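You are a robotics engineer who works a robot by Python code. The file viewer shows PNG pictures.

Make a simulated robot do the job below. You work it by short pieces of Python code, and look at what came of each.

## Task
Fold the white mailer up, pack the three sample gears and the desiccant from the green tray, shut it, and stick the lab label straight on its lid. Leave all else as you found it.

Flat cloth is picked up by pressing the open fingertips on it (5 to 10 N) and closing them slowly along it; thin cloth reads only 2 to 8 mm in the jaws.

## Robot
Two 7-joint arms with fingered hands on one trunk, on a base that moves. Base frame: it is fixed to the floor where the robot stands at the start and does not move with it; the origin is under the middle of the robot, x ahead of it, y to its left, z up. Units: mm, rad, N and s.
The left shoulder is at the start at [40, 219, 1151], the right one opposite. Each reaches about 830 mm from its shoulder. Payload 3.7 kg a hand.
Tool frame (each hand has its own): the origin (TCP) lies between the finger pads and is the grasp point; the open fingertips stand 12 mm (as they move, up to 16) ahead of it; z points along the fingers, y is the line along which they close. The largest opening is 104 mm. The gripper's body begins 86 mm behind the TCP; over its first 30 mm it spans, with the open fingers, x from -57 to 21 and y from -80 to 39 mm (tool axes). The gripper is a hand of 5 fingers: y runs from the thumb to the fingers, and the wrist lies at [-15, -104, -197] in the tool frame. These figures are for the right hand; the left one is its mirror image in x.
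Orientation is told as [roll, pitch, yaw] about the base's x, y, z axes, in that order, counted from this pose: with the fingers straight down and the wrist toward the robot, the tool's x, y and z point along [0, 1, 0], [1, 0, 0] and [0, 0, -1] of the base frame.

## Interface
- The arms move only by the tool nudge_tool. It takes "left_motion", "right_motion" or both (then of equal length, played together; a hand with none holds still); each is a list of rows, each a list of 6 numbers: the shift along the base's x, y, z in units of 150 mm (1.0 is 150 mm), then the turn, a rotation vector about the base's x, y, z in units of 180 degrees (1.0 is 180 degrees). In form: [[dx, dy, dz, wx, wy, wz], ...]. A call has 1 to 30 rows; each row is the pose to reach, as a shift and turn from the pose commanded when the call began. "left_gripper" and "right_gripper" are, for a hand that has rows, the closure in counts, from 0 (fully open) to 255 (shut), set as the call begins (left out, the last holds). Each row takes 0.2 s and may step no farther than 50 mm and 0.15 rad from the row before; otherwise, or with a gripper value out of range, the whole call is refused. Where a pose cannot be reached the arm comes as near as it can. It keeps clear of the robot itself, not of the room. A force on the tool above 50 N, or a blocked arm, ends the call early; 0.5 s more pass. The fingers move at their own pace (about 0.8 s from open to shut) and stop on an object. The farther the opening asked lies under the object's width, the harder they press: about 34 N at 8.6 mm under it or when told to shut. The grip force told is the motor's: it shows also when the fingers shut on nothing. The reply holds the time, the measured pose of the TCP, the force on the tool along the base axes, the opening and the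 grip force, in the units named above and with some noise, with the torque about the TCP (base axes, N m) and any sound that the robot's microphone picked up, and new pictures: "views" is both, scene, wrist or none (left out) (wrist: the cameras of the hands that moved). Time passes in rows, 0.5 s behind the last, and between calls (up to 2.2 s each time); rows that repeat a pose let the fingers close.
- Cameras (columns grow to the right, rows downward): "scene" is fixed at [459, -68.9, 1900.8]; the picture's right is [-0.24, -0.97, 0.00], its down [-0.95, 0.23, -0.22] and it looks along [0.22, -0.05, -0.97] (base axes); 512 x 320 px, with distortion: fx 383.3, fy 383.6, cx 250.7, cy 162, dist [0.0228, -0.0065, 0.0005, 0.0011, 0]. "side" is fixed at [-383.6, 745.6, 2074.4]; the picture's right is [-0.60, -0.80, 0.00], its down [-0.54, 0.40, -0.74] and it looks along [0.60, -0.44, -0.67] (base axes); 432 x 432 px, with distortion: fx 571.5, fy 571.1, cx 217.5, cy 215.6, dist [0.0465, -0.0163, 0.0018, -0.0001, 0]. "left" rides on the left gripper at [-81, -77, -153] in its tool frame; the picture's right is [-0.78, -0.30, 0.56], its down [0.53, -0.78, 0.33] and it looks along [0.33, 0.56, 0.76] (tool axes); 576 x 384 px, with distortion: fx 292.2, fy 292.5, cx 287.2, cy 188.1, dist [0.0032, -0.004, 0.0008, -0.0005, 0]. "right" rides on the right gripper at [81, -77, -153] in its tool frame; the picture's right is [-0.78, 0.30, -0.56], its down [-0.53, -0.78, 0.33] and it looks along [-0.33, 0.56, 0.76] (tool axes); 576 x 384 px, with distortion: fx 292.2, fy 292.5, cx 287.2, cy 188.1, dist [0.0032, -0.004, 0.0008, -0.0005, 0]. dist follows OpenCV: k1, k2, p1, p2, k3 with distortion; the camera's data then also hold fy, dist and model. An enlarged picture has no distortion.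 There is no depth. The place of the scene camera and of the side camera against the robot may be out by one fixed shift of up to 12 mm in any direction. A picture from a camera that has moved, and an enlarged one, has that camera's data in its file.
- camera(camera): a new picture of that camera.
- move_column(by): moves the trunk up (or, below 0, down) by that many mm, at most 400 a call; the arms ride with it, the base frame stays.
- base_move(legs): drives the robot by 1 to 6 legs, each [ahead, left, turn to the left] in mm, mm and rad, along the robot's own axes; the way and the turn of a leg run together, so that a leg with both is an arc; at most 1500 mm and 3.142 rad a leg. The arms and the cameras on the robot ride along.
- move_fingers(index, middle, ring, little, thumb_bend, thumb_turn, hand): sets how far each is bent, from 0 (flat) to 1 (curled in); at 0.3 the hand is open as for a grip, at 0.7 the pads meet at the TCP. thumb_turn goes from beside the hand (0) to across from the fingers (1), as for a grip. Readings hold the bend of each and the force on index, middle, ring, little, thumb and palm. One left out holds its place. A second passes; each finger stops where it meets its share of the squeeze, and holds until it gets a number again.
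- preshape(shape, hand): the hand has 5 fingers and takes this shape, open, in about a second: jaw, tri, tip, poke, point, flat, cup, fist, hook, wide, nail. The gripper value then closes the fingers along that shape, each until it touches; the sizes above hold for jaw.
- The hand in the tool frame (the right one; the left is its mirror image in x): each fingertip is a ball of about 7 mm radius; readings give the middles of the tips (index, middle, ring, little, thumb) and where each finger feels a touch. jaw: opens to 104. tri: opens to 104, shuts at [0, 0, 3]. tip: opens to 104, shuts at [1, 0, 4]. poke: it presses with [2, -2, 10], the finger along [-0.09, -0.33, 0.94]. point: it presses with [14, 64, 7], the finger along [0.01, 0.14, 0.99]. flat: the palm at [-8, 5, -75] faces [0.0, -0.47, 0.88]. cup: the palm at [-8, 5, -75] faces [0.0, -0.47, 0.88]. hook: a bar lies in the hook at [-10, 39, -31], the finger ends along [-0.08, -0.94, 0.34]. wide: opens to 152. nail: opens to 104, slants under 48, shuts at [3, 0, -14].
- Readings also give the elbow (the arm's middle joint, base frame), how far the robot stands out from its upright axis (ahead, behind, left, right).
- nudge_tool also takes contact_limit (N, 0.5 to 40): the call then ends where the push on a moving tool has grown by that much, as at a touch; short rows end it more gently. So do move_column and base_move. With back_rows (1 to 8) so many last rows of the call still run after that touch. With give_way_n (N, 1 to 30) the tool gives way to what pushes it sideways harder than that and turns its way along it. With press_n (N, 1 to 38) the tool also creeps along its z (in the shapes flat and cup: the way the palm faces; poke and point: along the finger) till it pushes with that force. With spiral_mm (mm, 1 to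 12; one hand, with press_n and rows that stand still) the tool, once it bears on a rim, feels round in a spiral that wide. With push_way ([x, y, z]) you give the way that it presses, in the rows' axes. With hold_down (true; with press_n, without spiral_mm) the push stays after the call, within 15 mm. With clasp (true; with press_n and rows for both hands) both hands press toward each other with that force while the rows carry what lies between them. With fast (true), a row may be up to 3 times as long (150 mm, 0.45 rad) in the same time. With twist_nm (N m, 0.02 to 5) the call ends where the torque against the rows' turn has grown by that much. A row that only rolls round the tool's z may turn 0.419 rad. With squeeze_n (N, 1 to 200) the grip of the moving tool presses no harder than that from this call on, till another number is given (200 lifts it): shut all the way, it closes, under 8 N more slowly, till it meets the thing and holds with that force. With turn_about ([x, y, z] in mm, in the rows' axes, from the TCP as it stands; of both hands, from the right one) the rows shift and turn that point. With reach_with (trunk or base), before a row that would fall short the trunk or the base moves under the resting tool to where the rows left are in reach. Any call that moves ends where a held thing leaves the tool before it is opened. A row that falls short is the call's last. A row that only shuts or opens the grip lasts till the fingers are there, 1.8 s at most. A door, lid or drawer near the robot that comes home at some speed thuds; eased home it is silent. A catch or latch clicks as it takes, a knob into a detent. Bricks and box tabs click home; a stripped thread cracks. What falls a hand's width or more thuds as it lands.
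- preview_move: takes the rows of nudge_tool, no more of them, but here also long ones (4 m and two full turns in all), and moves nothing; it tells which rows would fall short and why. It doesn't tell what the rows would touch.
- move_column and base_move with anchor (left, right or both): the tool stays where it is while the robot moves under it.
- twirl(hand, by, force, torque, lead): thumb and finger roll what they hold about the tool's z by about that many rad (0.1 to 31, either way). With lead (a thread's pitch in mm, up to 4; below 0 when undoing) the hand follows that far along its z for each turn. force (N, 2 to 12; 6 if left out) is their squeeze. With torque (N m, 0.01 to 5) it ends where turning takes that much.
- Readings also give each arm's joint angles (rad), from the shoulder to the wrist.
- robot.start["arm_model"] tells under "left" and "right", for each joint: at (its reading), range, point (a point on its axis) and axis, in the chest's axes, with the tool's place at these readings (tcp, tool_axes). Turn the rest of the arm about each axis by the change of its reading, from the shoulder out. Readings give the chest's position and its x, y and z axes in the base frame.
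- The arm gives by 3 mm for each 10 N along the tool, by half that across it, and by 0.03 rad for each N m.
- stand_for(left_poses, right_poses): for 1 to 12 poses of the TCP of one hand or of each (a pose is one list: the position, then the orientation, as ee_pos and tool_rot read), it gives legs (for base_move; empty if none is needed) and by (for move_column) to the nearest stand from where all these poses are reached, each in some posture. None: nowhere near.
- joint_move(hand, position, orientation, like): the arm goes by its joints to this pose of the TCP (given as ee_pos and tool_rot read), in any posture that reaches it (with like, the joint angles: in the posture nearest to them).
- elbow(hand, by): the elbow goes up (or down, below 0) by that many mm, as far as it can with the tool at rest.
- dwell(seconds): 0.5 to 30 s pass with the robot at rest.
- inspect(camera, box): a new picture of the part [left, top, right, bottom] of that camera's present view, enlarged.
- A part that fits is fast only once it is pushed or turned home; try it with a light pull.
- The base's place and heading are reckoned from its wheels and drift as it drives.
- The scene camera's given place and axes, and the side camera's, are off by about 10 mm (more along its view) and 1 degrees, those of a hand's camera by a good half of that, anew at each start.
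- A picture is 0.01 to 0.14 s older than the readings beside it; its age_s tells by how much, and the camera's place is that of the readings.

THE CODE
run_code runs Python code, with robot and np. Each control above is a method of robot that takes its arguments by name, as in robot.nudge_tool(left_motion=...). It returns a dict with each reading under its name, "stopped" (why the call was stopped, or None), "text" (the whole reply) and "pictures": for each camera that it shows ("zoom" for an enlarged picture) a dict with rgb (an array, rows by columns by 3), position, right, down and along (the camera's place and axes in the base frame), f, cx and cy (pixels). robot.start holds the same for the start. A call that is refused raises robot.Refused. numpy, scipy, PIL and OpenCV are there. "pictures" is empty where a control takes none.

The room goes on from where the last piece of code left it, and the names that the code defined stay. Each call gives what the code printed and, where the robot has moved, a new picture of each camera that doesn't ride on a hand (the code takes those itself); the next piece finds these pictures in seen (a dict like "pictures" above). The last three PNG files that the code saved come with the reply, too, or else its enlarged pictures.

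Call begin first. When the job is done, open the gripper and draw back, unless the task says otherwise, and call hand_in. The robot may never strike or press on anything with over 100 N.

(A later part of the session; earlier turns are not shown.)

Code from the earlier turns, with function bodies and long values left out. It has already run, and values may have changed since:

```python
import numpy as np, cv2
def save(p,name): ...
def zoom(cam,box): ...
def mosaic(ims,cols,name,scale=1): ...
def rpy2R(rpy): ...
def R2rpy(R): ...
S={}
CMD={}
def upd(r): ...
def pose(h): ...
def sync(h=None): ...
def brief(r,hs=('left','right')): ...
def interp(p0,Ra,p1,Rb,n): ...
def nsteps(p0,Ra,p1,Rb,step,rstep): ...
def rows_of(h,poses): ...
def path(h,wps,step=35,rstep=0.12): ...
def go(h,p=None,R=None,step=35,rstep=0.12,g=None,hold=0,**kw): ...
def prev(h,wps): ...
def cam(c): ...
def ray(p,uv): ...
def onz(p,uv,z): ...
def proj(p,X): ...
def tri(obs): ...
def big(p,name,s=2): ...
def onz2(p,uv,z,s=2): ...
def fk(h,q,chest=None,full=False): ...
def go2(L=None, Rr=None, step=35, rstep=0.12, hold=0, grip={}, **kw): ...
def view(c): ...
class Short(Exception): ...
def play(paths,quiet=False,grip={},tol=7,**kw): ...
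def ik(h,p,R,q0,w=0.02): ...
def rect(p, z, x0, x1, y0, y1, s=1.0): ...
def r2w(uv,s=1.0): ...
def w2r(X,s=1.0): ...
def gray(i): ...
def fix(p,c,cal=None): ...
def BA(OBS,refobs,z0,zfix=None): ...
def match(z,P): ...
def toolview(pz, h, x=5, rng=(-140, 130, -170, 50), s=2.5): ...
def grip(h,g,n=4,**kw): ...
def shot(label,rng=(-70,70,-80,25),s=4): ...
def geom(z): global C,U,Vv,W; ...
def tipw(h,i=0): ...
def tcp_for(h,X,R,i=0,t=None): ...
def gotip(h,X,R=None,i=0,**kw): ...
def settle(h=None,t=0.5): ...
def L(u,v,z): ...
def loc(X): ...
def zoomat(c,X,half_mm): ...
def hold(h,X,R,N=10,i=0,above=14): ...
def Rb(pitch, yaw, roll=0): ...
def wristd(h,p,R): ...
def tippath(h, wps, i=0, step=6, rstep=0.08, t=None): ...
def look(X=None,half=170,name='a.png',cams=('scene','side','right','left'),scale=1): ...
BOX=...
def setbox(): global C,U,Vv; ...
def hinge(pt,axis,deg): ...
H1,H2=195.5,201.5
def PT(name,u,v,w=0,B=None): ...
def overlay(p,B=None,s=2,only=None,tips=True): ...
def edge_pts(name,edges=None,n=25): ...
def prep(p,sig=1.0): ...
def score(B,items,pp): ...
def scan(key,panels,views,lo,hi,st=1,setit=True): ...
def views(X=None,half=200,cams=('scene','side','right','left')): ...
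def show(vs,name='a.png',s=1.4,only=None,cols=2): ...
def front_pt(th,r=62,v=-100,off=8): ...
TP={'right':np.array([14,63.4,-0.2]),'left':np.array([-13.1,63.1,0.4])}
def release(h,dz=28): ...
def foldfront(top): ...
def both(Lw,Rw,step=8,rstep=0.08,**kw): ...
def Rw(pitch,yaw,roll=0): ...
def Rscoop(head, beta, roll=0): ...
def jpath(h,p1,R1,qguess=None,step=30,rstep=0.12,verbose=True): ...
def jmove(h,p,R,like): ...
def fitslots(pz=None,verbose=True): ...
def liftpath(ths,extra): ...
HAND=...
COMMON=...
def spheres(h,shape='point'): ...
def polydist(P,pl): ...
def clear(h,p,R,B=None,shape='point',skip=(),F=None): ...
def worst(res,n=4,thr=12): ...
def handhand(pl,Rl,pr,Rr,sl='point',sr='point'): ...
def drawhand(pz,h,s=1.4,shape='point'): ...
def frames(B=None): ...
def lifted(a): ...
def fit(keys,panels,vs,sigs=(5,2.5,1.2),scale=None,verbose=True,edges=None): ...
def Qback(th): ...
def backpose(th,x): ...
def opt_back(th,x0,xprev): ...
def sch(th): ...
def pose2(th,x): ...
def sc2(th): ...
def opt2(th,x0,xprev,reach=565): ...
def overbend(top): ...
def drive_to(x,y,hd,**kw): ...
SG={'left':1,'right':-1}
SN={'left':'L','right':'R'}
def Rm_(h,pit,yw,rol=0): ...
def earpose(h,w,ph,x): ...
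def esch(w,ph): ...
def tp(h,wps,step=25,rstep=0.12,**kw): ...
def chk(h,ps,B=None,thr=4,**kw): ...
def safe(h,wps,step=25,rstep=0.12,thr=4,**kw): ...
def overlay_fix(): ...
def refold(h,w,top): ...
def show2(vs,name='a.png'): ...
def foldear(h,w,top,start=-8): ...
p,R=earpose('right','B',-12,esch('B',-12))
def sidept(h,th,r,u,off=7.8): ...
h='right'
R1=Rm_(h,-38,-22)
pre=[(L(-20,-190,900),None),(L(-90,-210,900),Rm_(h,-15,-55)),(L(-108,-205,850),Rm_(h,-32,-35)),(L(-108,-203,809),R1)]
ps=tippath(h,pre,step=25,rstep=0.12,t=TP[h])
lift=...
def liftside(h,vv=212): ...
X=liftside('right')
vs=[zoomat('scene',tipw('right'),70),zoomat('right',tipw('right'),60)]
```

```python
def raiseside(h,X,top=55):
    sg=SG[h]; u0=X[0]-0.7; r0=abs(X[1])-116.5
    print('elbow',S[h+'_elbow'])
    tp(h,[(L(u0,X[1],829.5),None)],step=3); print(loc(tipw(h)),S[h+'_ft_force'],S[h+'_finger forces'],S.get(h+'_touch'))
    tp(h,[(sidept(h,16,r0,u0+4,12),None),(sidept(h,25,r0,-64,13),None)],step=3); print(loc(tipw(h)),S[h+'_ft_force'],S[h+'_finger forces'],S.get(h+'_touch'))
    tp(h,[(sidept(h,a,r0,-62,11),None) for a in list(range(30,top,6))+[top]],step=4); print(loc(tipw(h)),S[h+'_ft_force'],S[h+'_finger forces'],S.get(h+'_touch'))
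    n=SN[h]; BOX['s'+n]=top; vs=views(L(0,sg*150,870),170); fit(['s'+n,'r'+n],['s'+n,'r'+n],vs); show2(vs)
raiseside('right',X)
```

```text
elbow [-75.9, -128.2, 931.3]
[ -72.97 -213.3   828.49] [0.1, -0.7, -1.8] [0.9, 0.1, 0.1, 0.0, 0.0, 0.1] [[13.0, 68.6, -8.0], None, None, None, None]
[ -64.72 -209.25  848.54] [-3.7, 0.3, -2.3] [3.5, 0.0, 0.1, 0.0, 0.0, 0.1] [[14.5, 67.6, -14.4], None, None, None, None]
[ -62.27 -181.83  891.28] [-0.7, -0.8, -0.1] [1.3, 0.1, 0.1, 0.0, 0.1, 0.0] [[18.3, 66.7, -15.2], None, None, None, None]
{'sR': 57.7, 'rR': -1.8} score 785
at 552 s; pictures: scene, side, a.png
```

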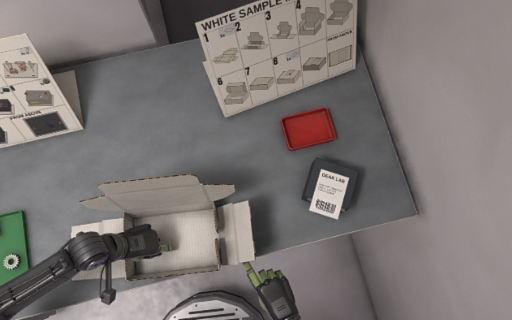

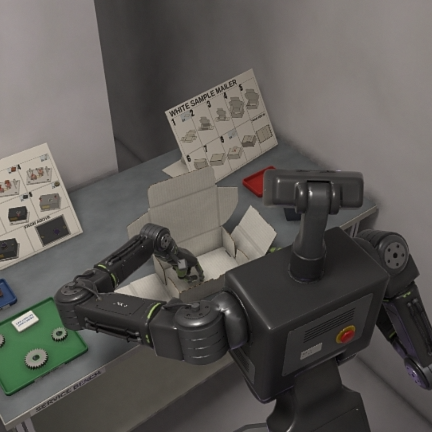

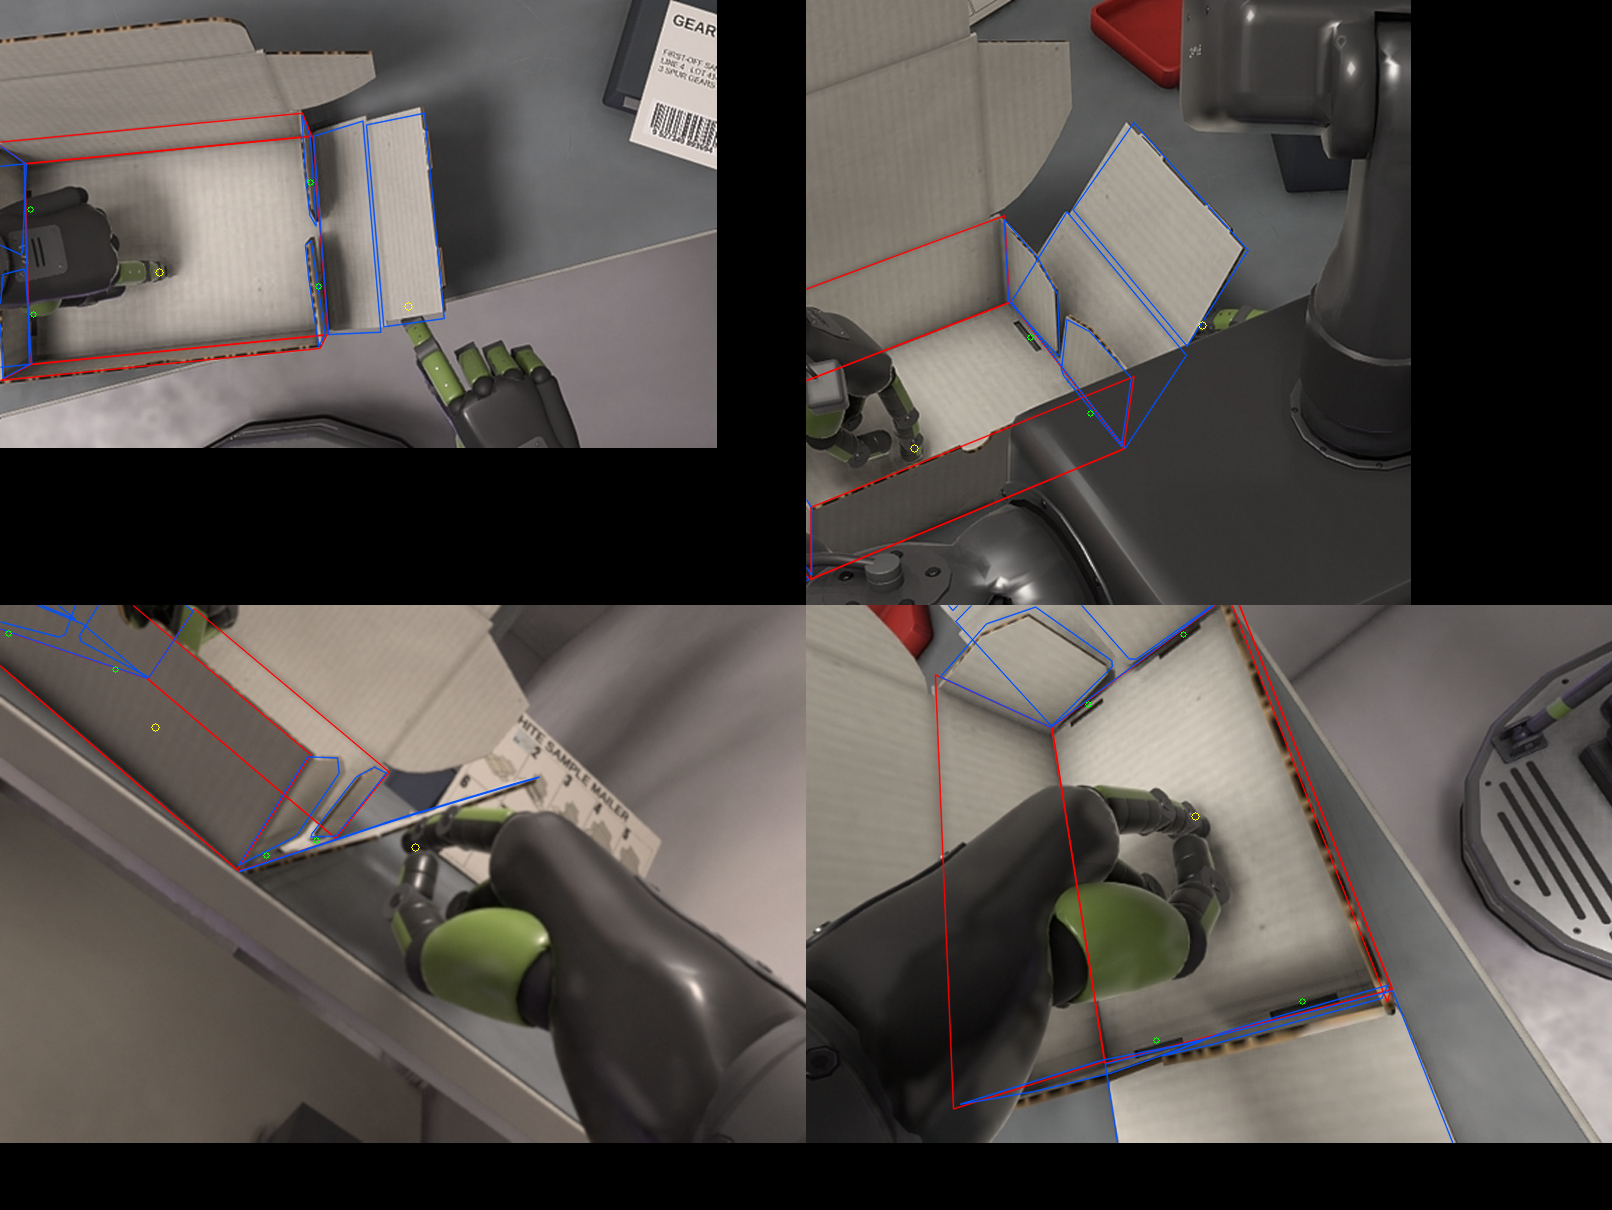

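```python
fitslots()
def rollpose(h,th,ps_,r,u,pit,yw,off=7.8):
    n=SN[h]; X=PT('r'+n,u,SG[h]*(H2+r),-off,dict(BOX,**{'s'+n:th,'r'+n:ps_})); R=Rm_(h,pit,yw); return X-R@TP[h],R
RS=np.array([#k, th, psi, r, u, pitch, yaw
 [0,57,0,13,-62,-38,-22],[1,68,2,22,-52,-38,-45],[2,79,8,36,-38,-36,-65],[3,90,18,52,-25,-32,-80],[4,90,45,56,-20,-20,-84],[5,90,70,55,-18,-5,-86],[6,90,90,52,-16,8,-86],[7,90,110,48,-15,20,-86],[8,90,130,46,-15,32,-86]])
def rs(k): return [np.interp(k,RS[:,0],RS[:,j]) for j in range(1,7)]
hp=pose('left')
for k in range(9):
    x=rs(k); p,R=rollpose('right',*x); print(k,round(wristd('right',p,R)),worst(clear('right',p,R,dict(BOX,sR=x[0],rR=x[1])),5,15),handhand(*hp,p,R),'| L:',worst(clear('left',*hp,dict(BOX,sR=x[0],rR=x[1]),skip=[('idx3','base'),('idx3','table'),('idx2','base'),('idx2','table')]),2,25))
print(robot.preview_move(right_motion=rows_of('right',[rollpose('right',*rs(k)) for k in np.arange(0,8.1,0.5)]))['text'])
```

```text
slot fit failed
0 282 idx3/rR 0, idx2/rR 0, idx3/sR 11, idx1/rR 12 (183, 'idx1', 'idx3') | L: idx3/table 2, th1/eFL 13
1 332 idx3/rR 0, idx2/rR 6, idx1/rR 14 (172, 'idx1', 'idx3') | L: idx3/table 2, th1/eFL 13
2 387 idx3/rR -0, idx2/rR 10 (156, 'idx1', 'idx3') | L: idx3/table 2, th1/eFL 13
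3 428 idx3/rR -0, idx2/rR 13 (126, 'idx1', 'idx3') | L: idx3/table 2, th1/eFL 13
4 425 idx3/rR -0, idx2/rR 13 (98, 'idx1', 'idx3') | L: idx3/table 2, th1/eFL 13
5 422 idx3/rR -0, idx2/rR 13 (77, 'idx1', 'idx3') | L: idx3/table 2, th1/eFL 13
6 424 idx3/rR -0, idx2/rR 13 (69, 'idx1', 'idx3') | L: idx3/table 2, th1/eFL 13
7 432 idx3/rR -0, idx2/rR 12 (68, 'idx1', 'idx3') | L: idx3/table 2, th1/eFL 13
8 445 idx3/rR -0, idx2/rR 11 (70, 'idx1', 'idx1') | L: idx3/table 2, th1/eFL 13
every row is in reach
right fingertips at the last pose, as now bent (base frame): [[518.0, 43.0, 878.0], [535.0, 9.0, 964.0], [550.0, 7.0, 971.0], [562.0, 6.0, 973.0], [511.0, 31.0, 918.0]]
at 552 s; pictures: scene, side, 748_zoom.png
```

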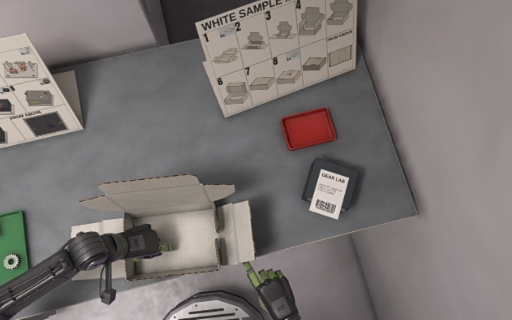

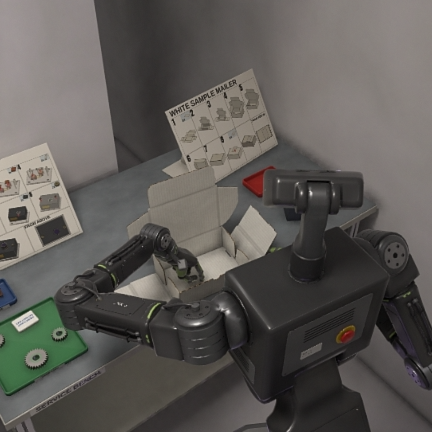

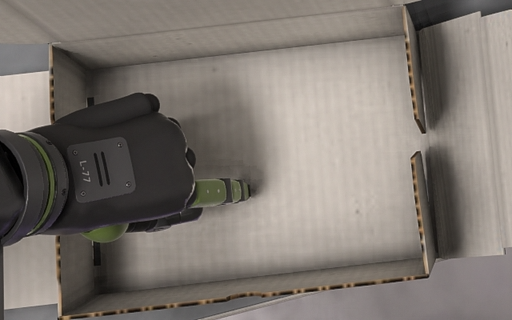

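```python
import inspect as _i
ps=[rollpose('right',*rs(k)) for k in np.arange(0.1,3.01,0.1)]
r=play({'right':ps},tol=10)
print(loc(tipw('right')),S.get('right_touch'),S['right_finger forces'])
BOX['sR']=88;BOX['rR']=18
vs=views(L(0,-100,880),170); show2(vs)
```

```text
t=558.1 stopped=None
 right p=[499.5, -48.4, 921.9] rpy=[-0.001, -0.56, 1.263] F=[0.2, -1.6, -0.1] w=95.8 g=0.0 ff=[1.5, 0.0, 0.0, 0.0, 0.0, 0.0]
  | left_still pressing with: 15
  | left_touch: [[-12.1, 69.1, 5.7], -, -, -, -]
  | right_touch: [[17.9, 66.2, 5.2], -, -, -, -]
  | right joints allow a turn about the tool's z of: [3.316, -2.443]
[ -24.46 -108.6   955.  ] [[17.9, 66.2, 5.2], None, None, None, None] [1.5, 0.0, 0.0, 0.0, 0.0, 0.0]
at 558 s; pictures: scene, side, a.png
```

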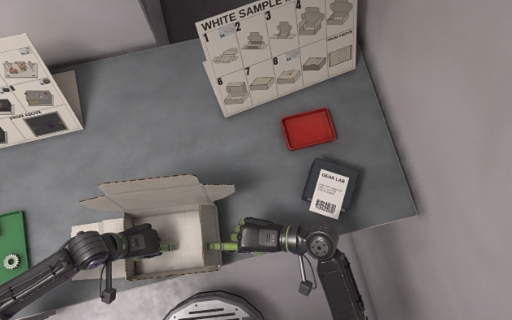

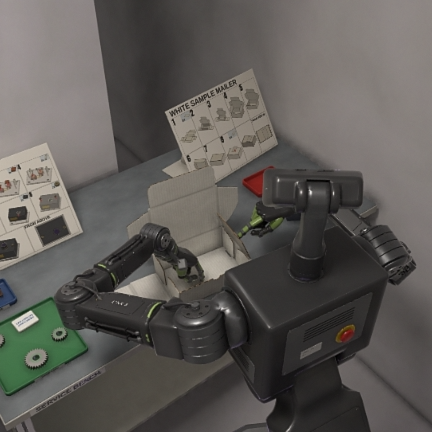

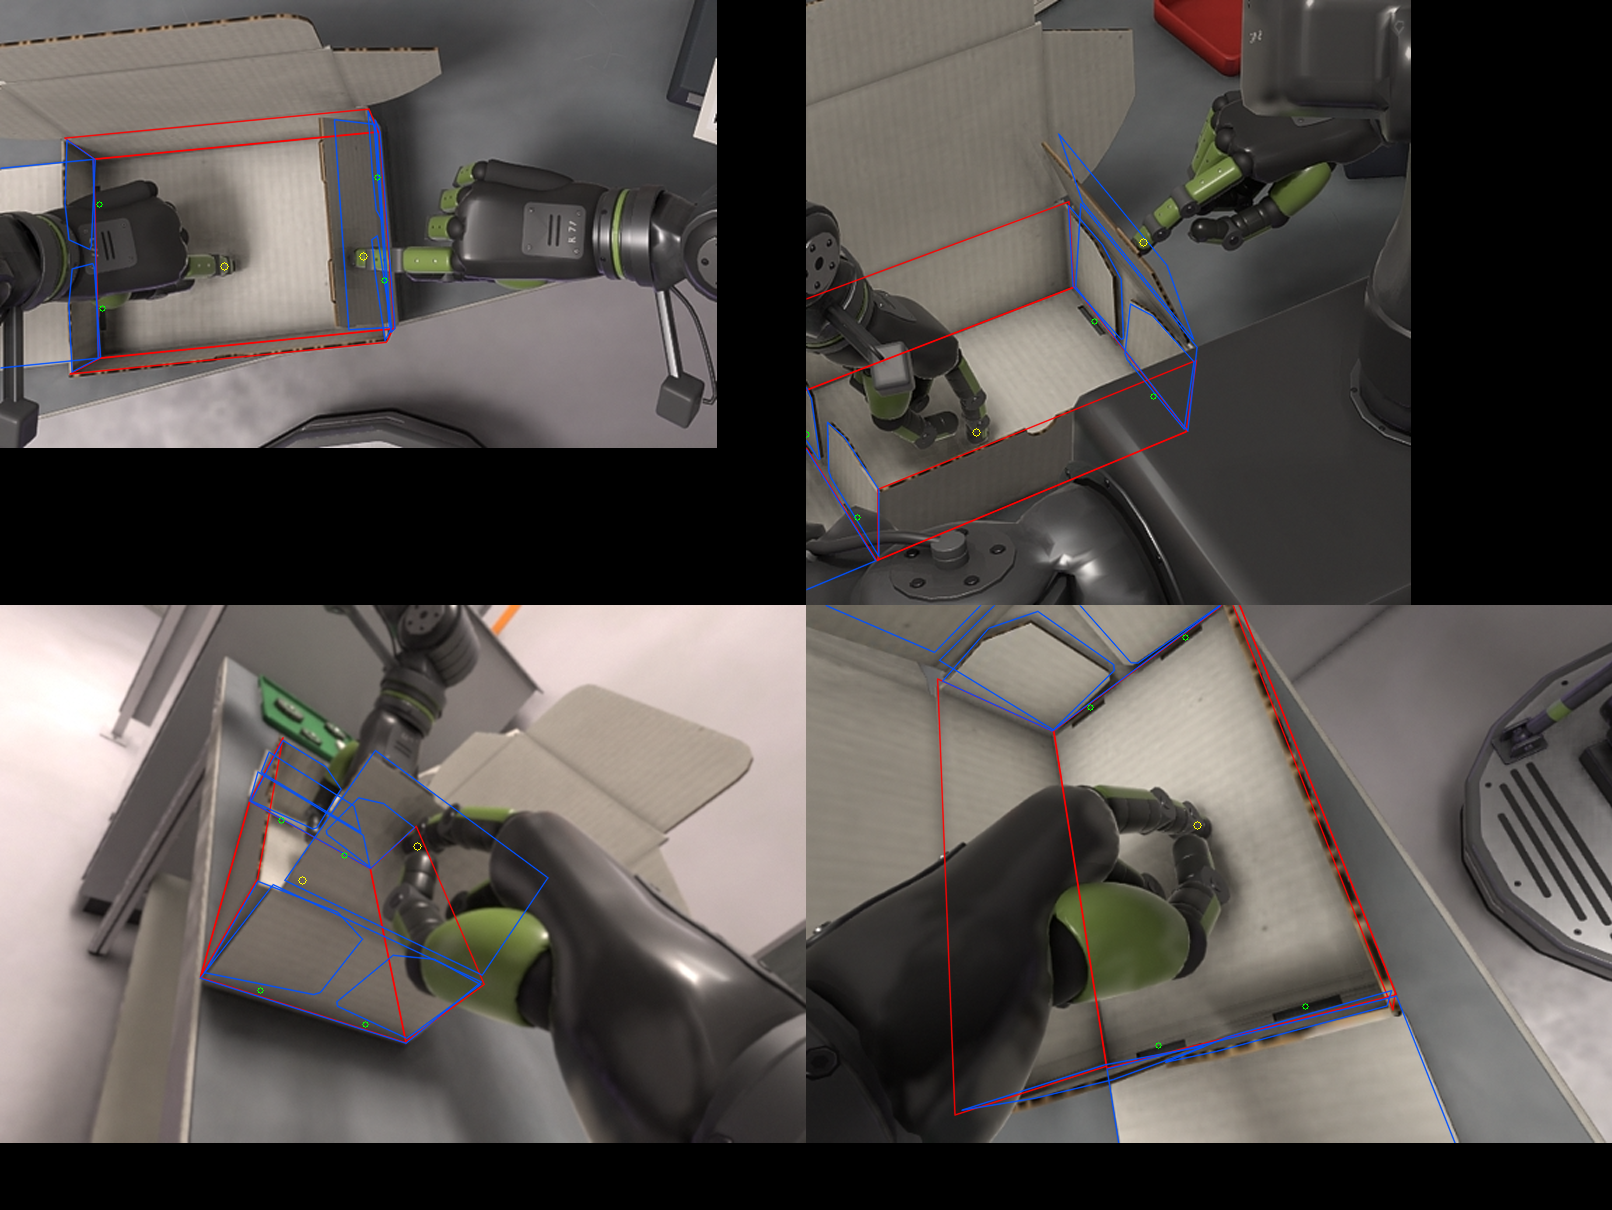

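```python
BOX['rR']=32
fit(['sR','rR'],['sR','rR'],vs[:3]); show2(vs)
```

```text
{'sR': 87.5, 'rR': 26.9} score 588
at 558 s; pictures: a.png
```

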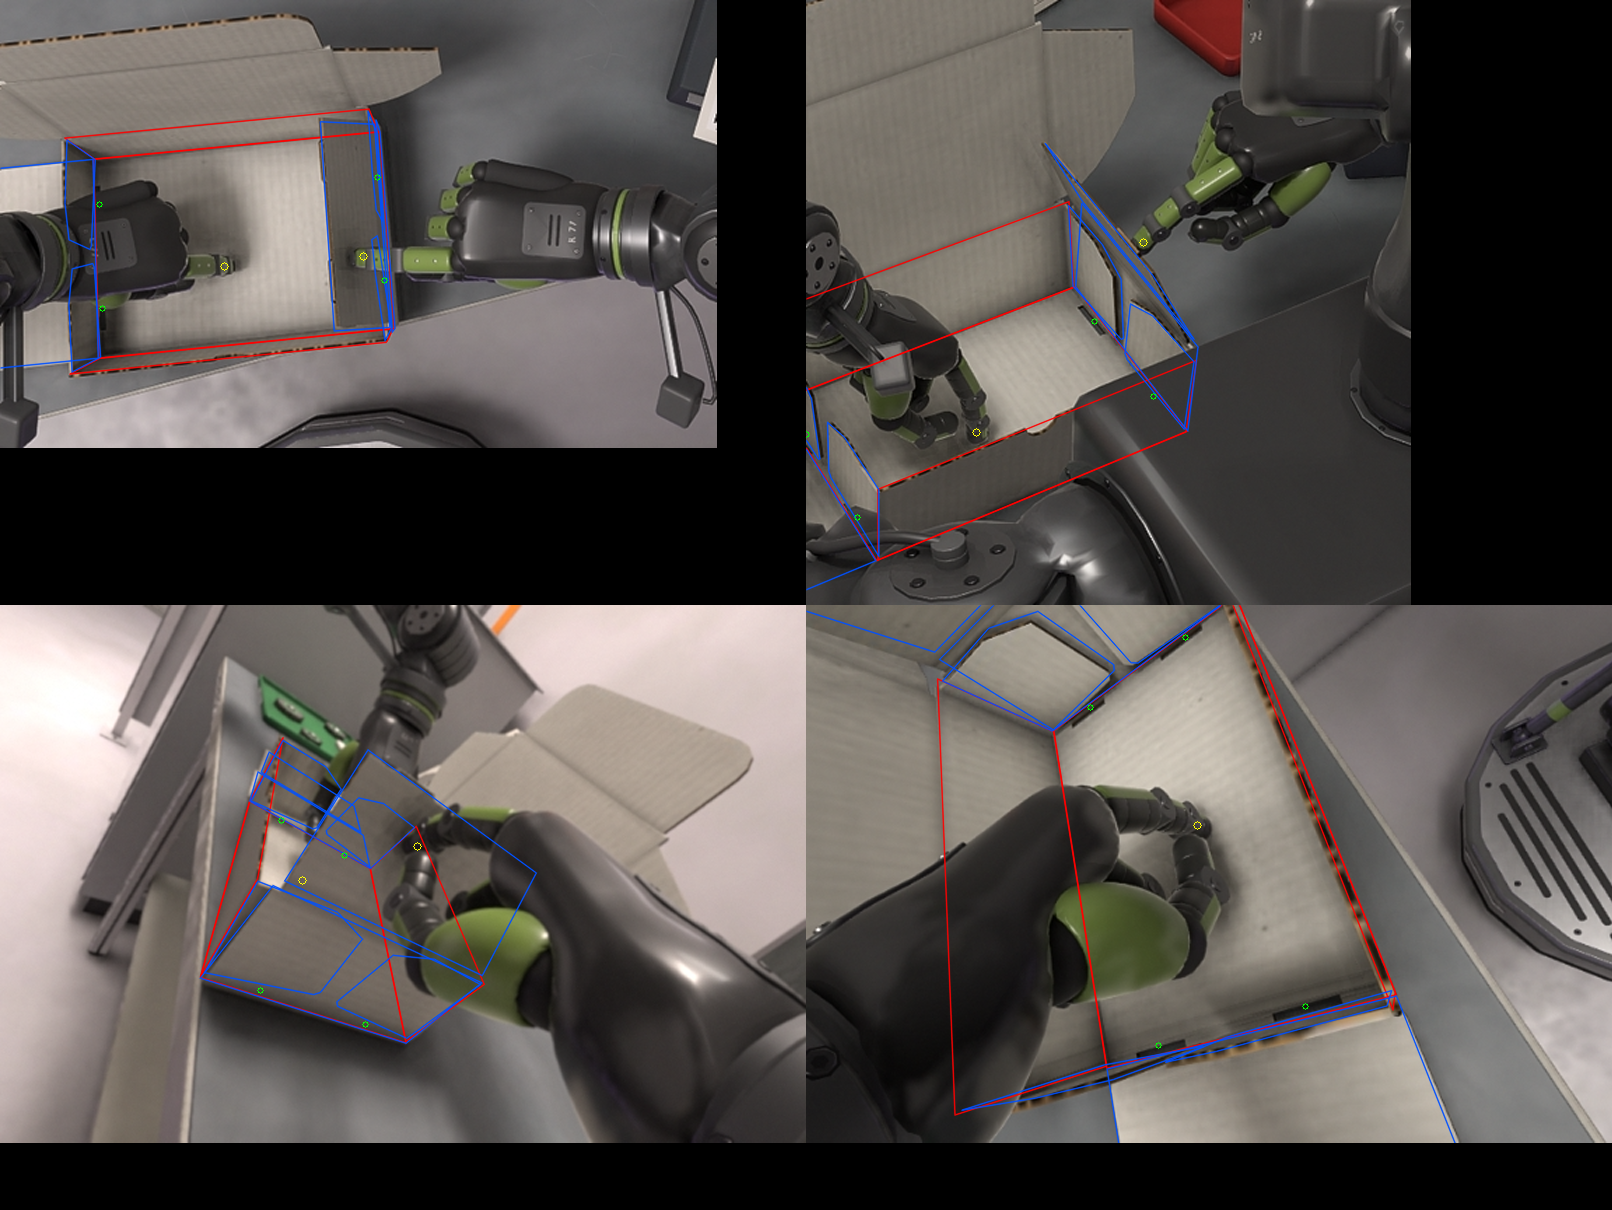

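```python
ps=[rollpose('right',*rs(k)) for k in np.arange(3.1,5.51,0.1)]
r=play({'right':ps},tol=10)
print(loc(tipw('right')),S.get('right_touch'),S['right_finger forces'])
BOX['sR']=86;BOX['rR']=85
vs=views(L(0,-100,880),170); fit(['sR','rR'],['sR','rR'],vs[:3]); show2(vs)
```

```text
t=563.6 stopped=None
 right p=[518.0, -12.7, 923.5] rpy=[0.004, 0.022, 1.367] F=[0.1, 0.0, 1.8] w=95.8 g=0.0 ff=[1.8, 0.0, 0.1, 0.0, 0.0, 0.0]
  | left_still pressing with: 15
  | left_touch: [[-12.2, 68.4, 4.8], -, -, -, -]
  | right_touch: [[13.3, 68.0, 5.2], -, -, -, -]
  | right joints allow a turn about the tool's z of: [1.745, -2.618]
[-15.88 -62.07 922.08] [[13.3, 68.0, 5.2], None, None, None, None] [1.8, 0.0, 0.1, 0.0, 0.0, 0.0]
{'sR': 89.9, 'rR': 79.5} score 690
at 564 s; pictures: scene, side, a.png
```

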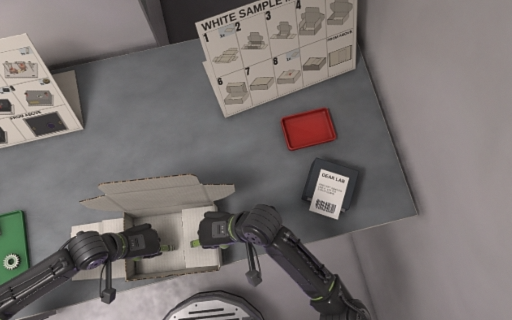

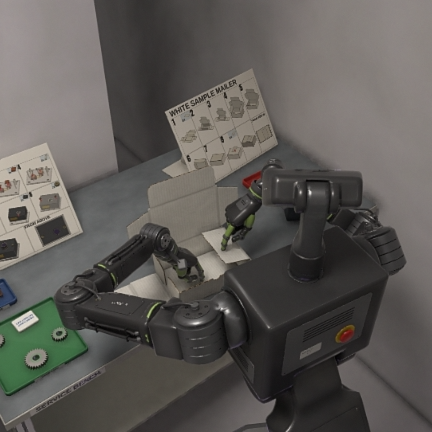

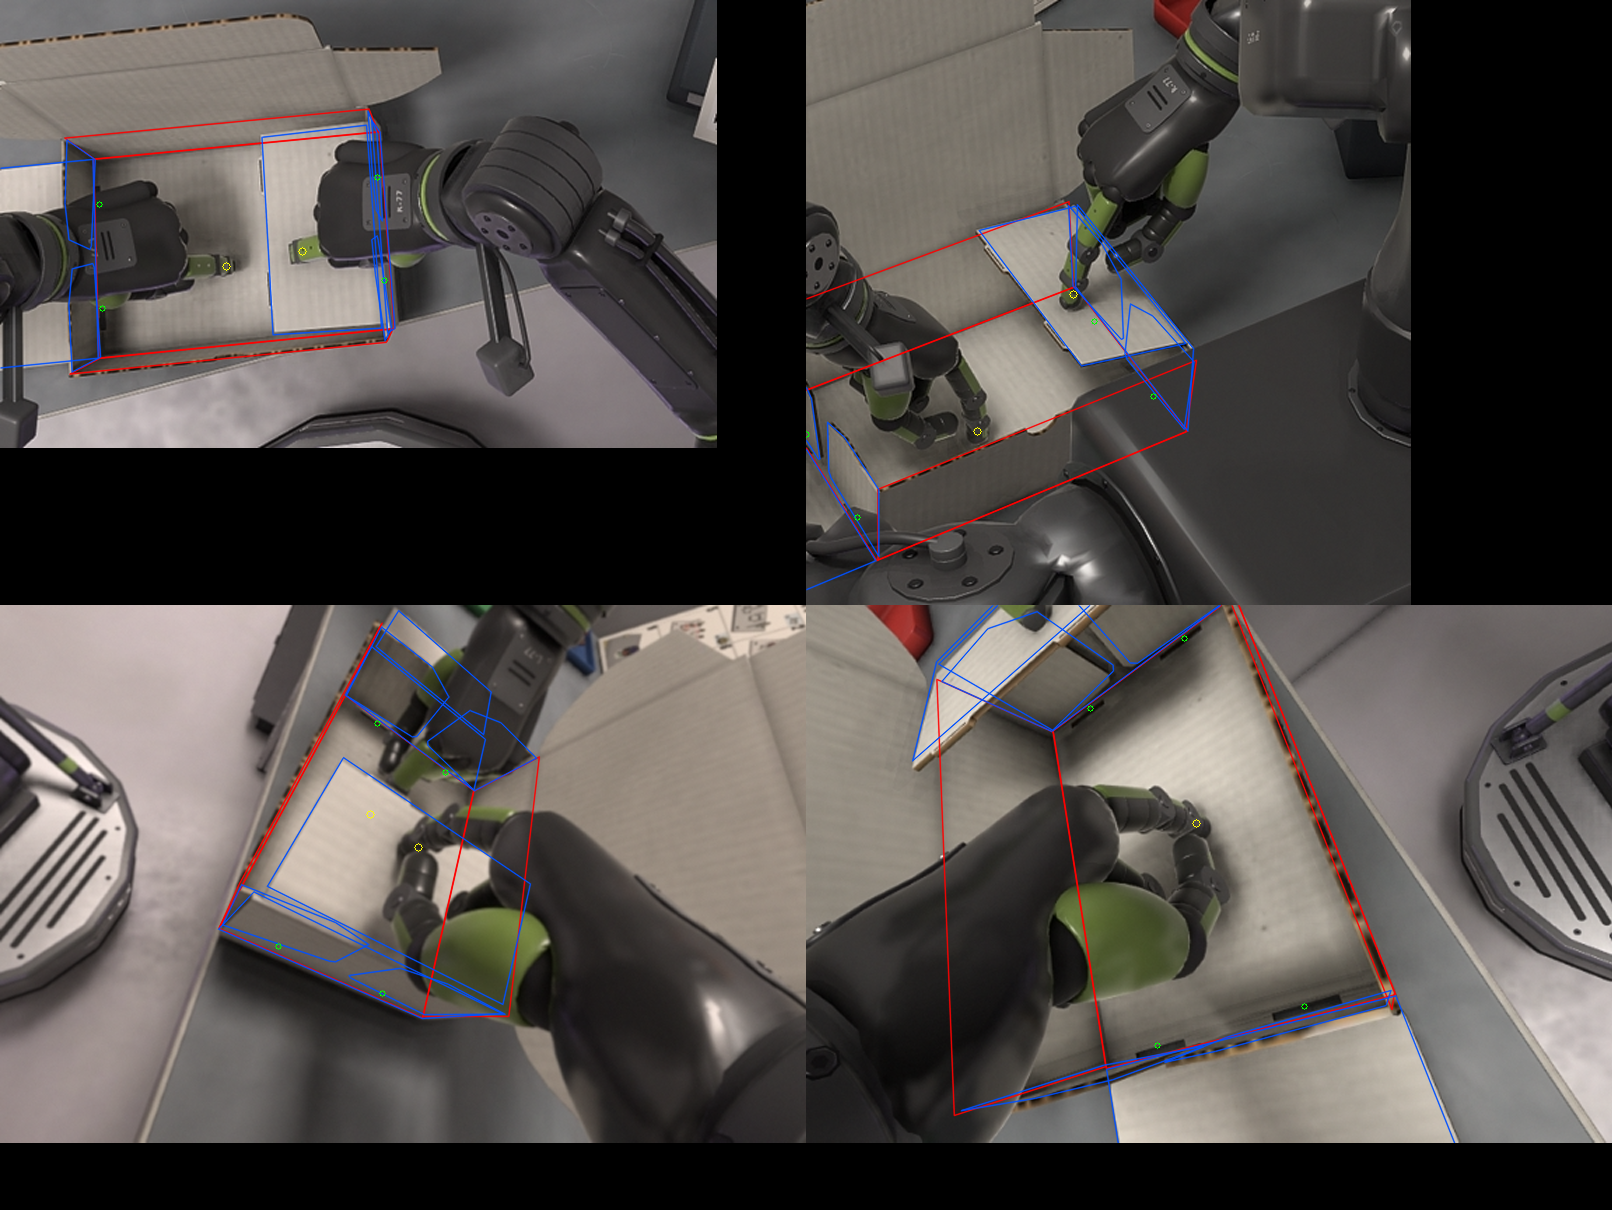

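```python
ps=[rollpose('right',*rs(k)) for k in np.arange(5.6,7.01,0.1)]
r=play({'right':ps},tol=10)
print(loc(tipw('right')),S.get('right_touch'),S['right_finger forces'])
BOX['sR']=86;BOX['rR']=112
vs=views(L(0,-100,880),170); fit(['sR','rR'],['sR','rR'],vs[:3]); show2(vs)
```

```text
t=567.1 stopped=None
 right p=[521.6, -9.6, 915.8] rpy=[0.006, 0.346, 1.371] F=[0.2, 0.7, 1.7] w=95.8 g=0.1 ff=[2.0, 0.0, 0.0, 0.1, 0.0, 0.0]
  | left_still pressing with: 15
  | left_touch: [[-11.9, 68.6, 4.9], -, -, -, -]
  | right_touch: [[11.1, 64.8, 5.6], -, -, -, -]
  | right joints allow a turn about the tool's z of: [3.316, -2.618]
[-13.22 -62.24 894.59] [[11.1, 64.8, 5.6], None, None, None, None] [2.0, 0.0, 0.0, 0.1, 0.0, 0.0]
{'sR': 89.1, 'rR': 108.8} score 567
at 567 s; pictures: scene, side, a.png
```

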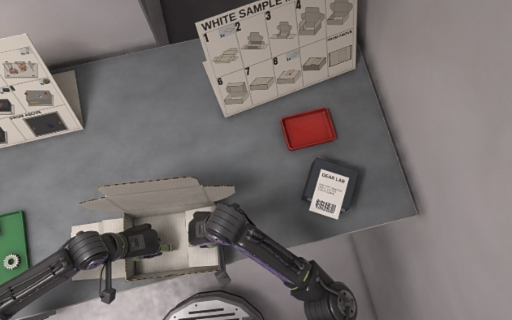

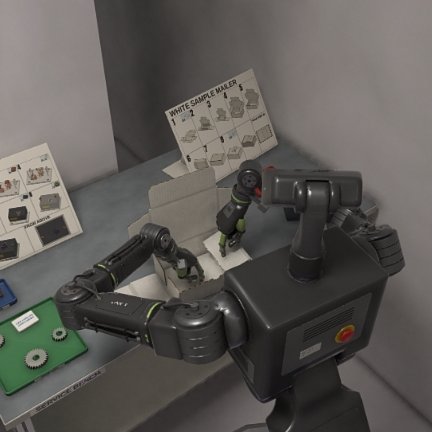

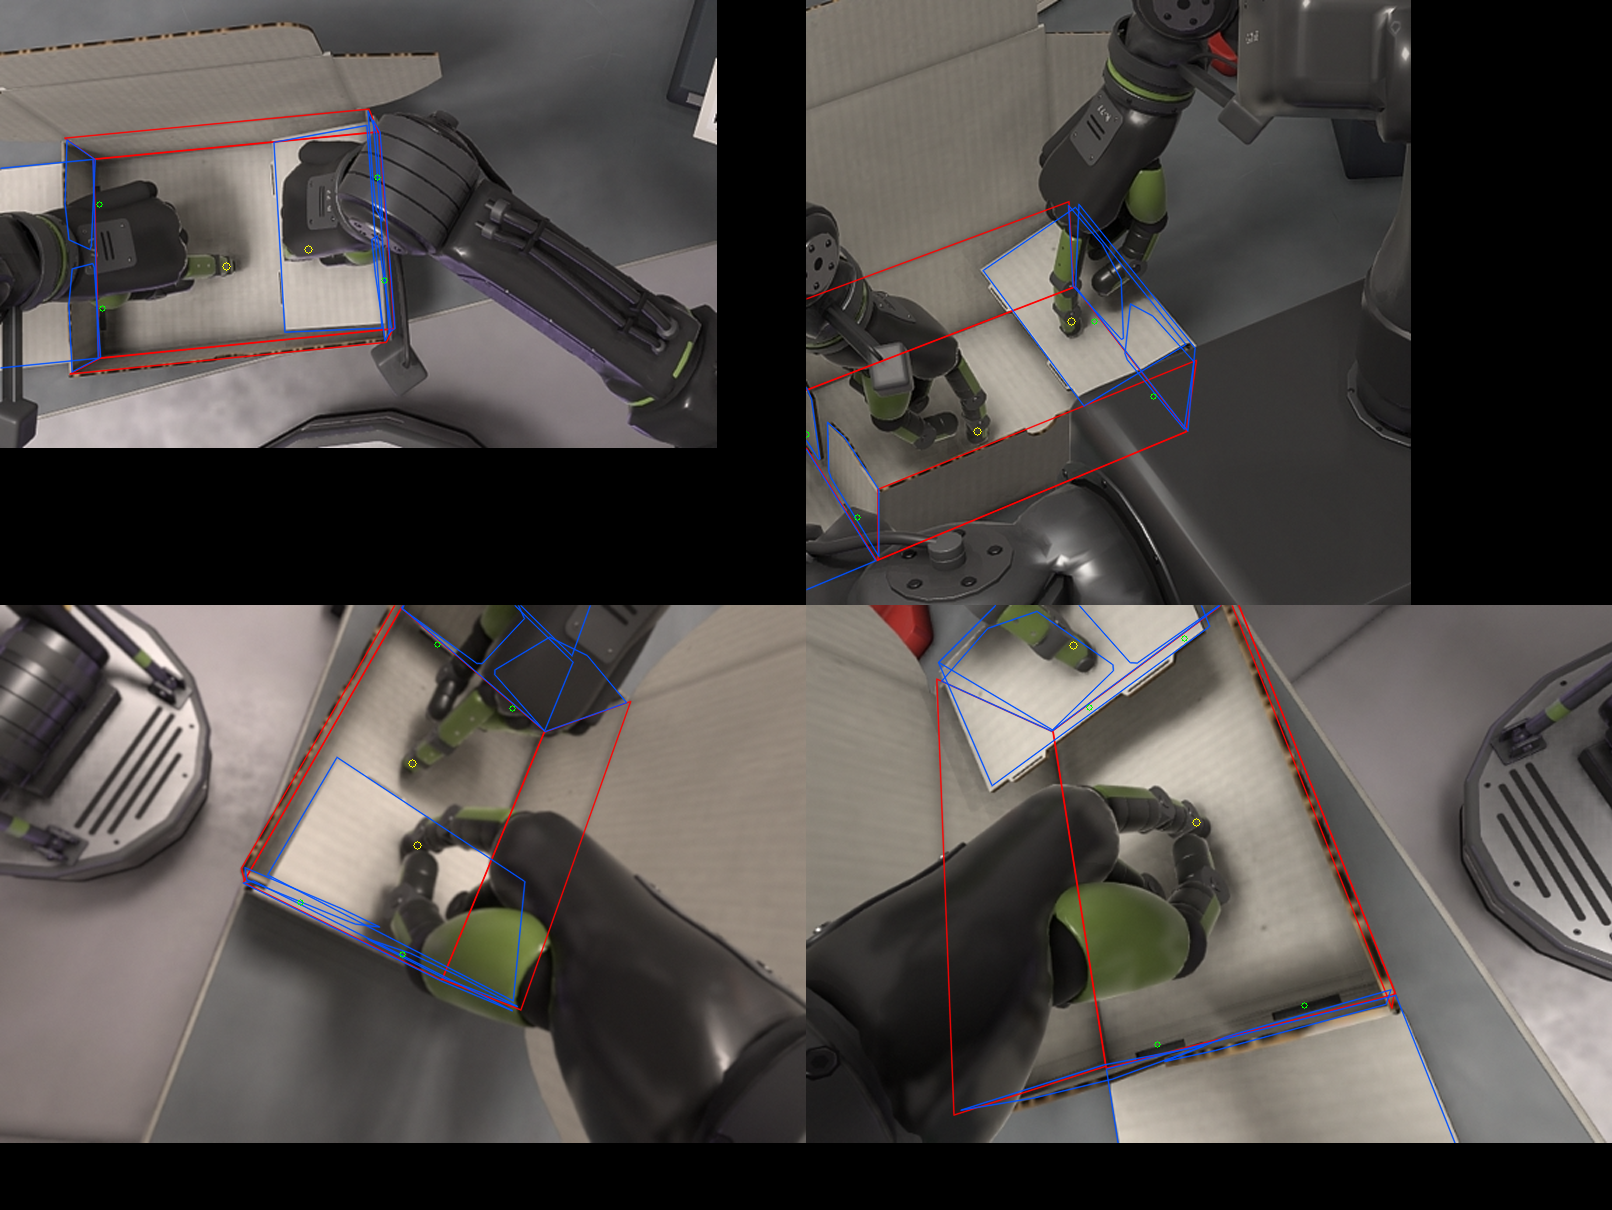

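```python
ps=[rollpose('right',*rs(k)) for k in np.arange(7.1,8.01,0.1)]
r=play({'right':ps},tol=10)
print(loc(tipw('right')),S.get('right_touch'),S['right_finger forces'])
BOX['sR']=86;BOX['rR']=130
vs=views(L(0,-100,880),170); fit(['sR','rR'],['sR','rR'],vs[:3]); show2(vs)
```

```text
t=569.3 stopped=None
 right p=[521.3, -12.2, 910.6] rpy=[0.003, 0.548, 1.369] F=[-0.2, 1.0, 1.9] w=0.0 g=0.1 ff=[2.6, 0.1, 0.0, 0.0, 0.1, 0.0]
  | left_still pressing with: 15
  | left_touch: [[-12.0, 69.2, 5.6], -, -, -, -]
  | right_touch: [[13.1, 63.7, 5.7], -, -, -, -]
  | right joints allow a turn about the tool's z of: [2.618, -1.92]
[-14.35 -69.26 878.81] [[13.1, 63.7, 5.7], None, None, None, None] [2.6, 0.1, 0.0, 0.0, 0.1, 0.0]
{'sR': 88.8, 'rR': 124.5} score 419
at 569 s; pictures: scene, side, a.png
```

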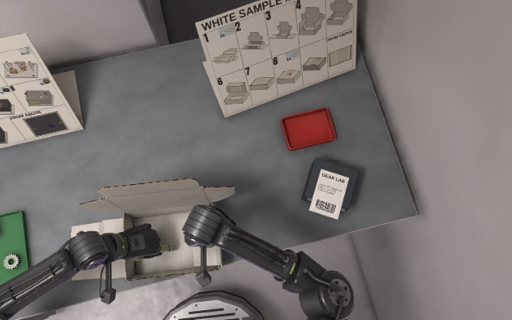

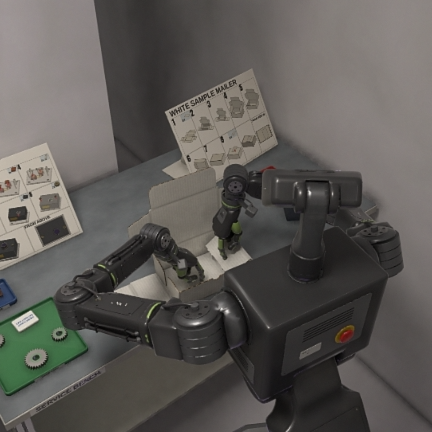

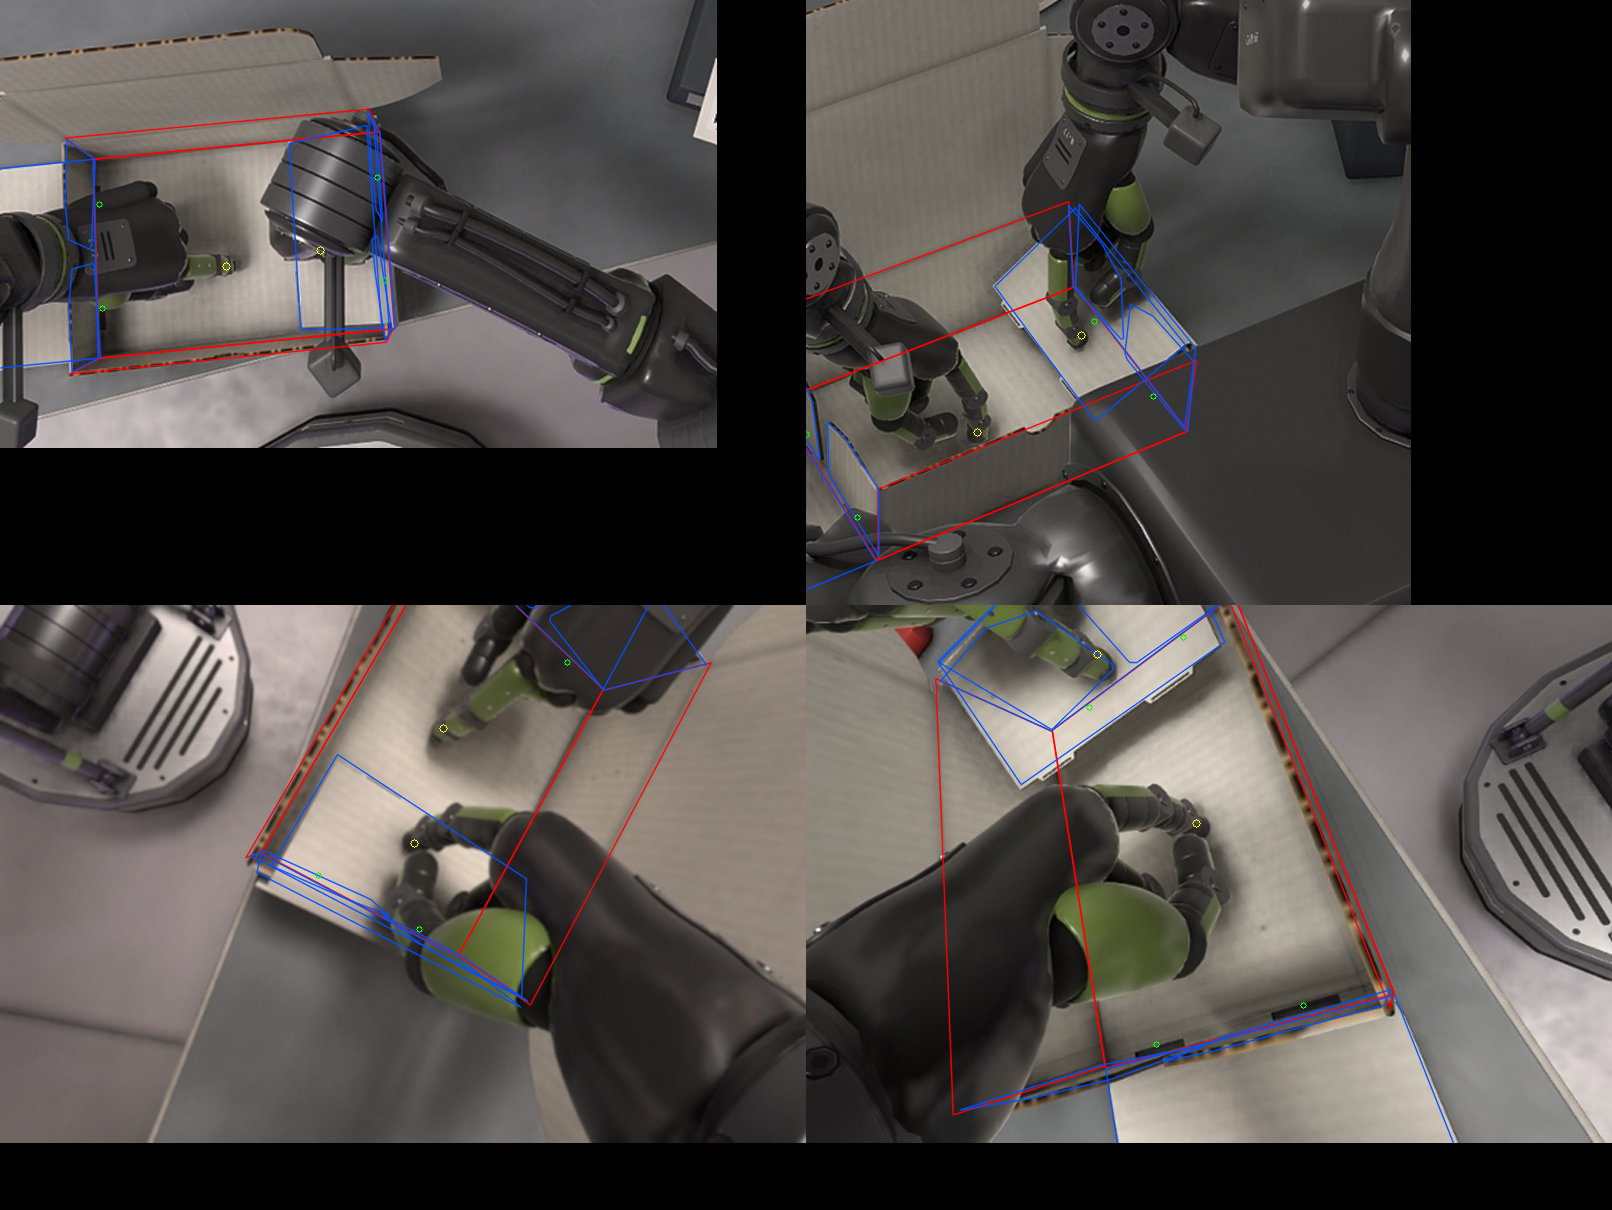

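```python
print(S['right_fingertips']); print(HAND['point']); print(COMMON); print(list(HAND))
X=tipw('right'); 
for pit in (32,38,42,46):
    R=Rm_('right',pit,-86); p=X-R@TP['right']
    print(pit,wristd('right',p,R))
```

```text
[[14.9, 62.9, -1.1], [-9.7, -6.6, -56.5], [-24.8, -10.3, -62.7], [-36.9, -10.0, -65.6], [18.4, 31.3, -27.2]]
{'idx1': ((12, 28, -82), (12.5, 50, -38), 9), 'idx2': ((12.5, 50, -38), (13, 58, -13), 7.5), 'idx3': ((13, 58, -13), (14, 63.4, 0), 7), 'mid1': ((-8, 28, -84), (-9, 22, -32), 9), 'mid2': ((-9, 22, -32), (-9, -8, -38), 8.5), 'rng1': ((-26, 25, -84), (-25, 18, -36), 9), 'rng2': ((-25, 18, -36), (-25, -11, -43), 8.5), 'lit1': ((-46, 15, -86), (-41, 10, -46), 9), 'lit2': ((-41, 10, -46), (-38, -11, -50), 8.5), 'th1': ((2, -30, -95), (8, -25, -55), 16), 'th2': ((8, -25, -52), (14, 10, -30), 9.5), 'th3': ((14, 10, -30), (17, 30, -27), 8)}
{'p1': ((6, 18, -87), (3, -40, -120), 16), 'p2': ((-15, 20, -88), (-15, -45, -122), 18), 'p3': ((-42, 10, -88), (-35, -42, -120), 16), 'wr': ((-15, -62, -142), (-15, -104, -197), 36), 'wc': ((-15, -104, -197), (-15, -104, -197), 48), 'cam': ((88, -86, -165), (88, -86, -165), 22), 'strut': ((88, -86, -165), (0, -100, -185), 7)}
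['point']
32 445.2459487213735
38 454.1752504946742
42 461.11430658890805
46 468.7641188307309
at 569 s; pictures: none, as the robot has not moved
```

```python
X=CMD['right'][0]+CMD['right'][1]@TP['right']
R=Rm_('right',42,-88); X2=X-4*R[:,2]+6*(-U)
p=X2-R@TP['right']
print(handhand(*CMD['left'],p,R))
prev('right',[(p,R)])
tp('right',[(X2,R)],step=3,rstep=0.05); print(S['right_finger forces'],loc(tipw('right')))
r=upd(robot.preshape(shape='jaw',hand='right')); brief(r); print(S['right_fingertips']); print([loc(tipw('right',i)) for i in range(5)])
vs=views(L(0,-100,880),170); show2(vs)
```

```text
(63, 'idx1', 'idx1')
every row is in reach
right fingertips at the last pose, as now bent (base frame): [[512.0, 47.0, 882.0], [533.0, 29.0, 971.0], [549.0, 28.0, 977.0], [561.0, 28.0, 979.0], [507.0, 41.0, 923.0]]
[1.9, 0.1, 0.0, 0.0, 0.1, 0.1] [-16.8  -69.13 883.07]
t=571.5 stopped=None
 left p=[536.5, 186.6, 841.5] rpy=[-0.002, 0.195, -1.53] F=[1.1, -1.4, 15.2] w=0.3 g=0.1 ff=[15.3, 0.1, 0.0, 0.1, 0.0, 0.1]
 right p=[520.0, -1.0, 923.5] rpy=[-0.002, 0.73, 1.401] F=[-0.2, 0.3, 4.1] w=93.4 g=0.0 ff=[0.0, 3.1, 0.0, 0.0, 0.1, 0.1]
  | left_still pressing with: 15
  | left_touch: [[-12.0, 69.0, 5.6], -, -, -, -]
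  | right_touch: [-, [-14.0, 49.1, 11.7], -, -, -]
[[7.1, 58.4, 2.8], [-10.8, 48.0, 2.9], [-28.6, 51.1, 1.4], [-43.8, 45.4, -14.0], [0.7, -56.3, 2.5]]
[array([-11.55, -71.64, 882.46]), array([  6.06, -80.07, 889.35]), array([ 23.96, -77.38, 888.42]), array([ 39.34, -71.89, 903.72]), array([  -8.22, -157.08,  959.18])]
at 572 s; pictures: scene, side, a.png
```

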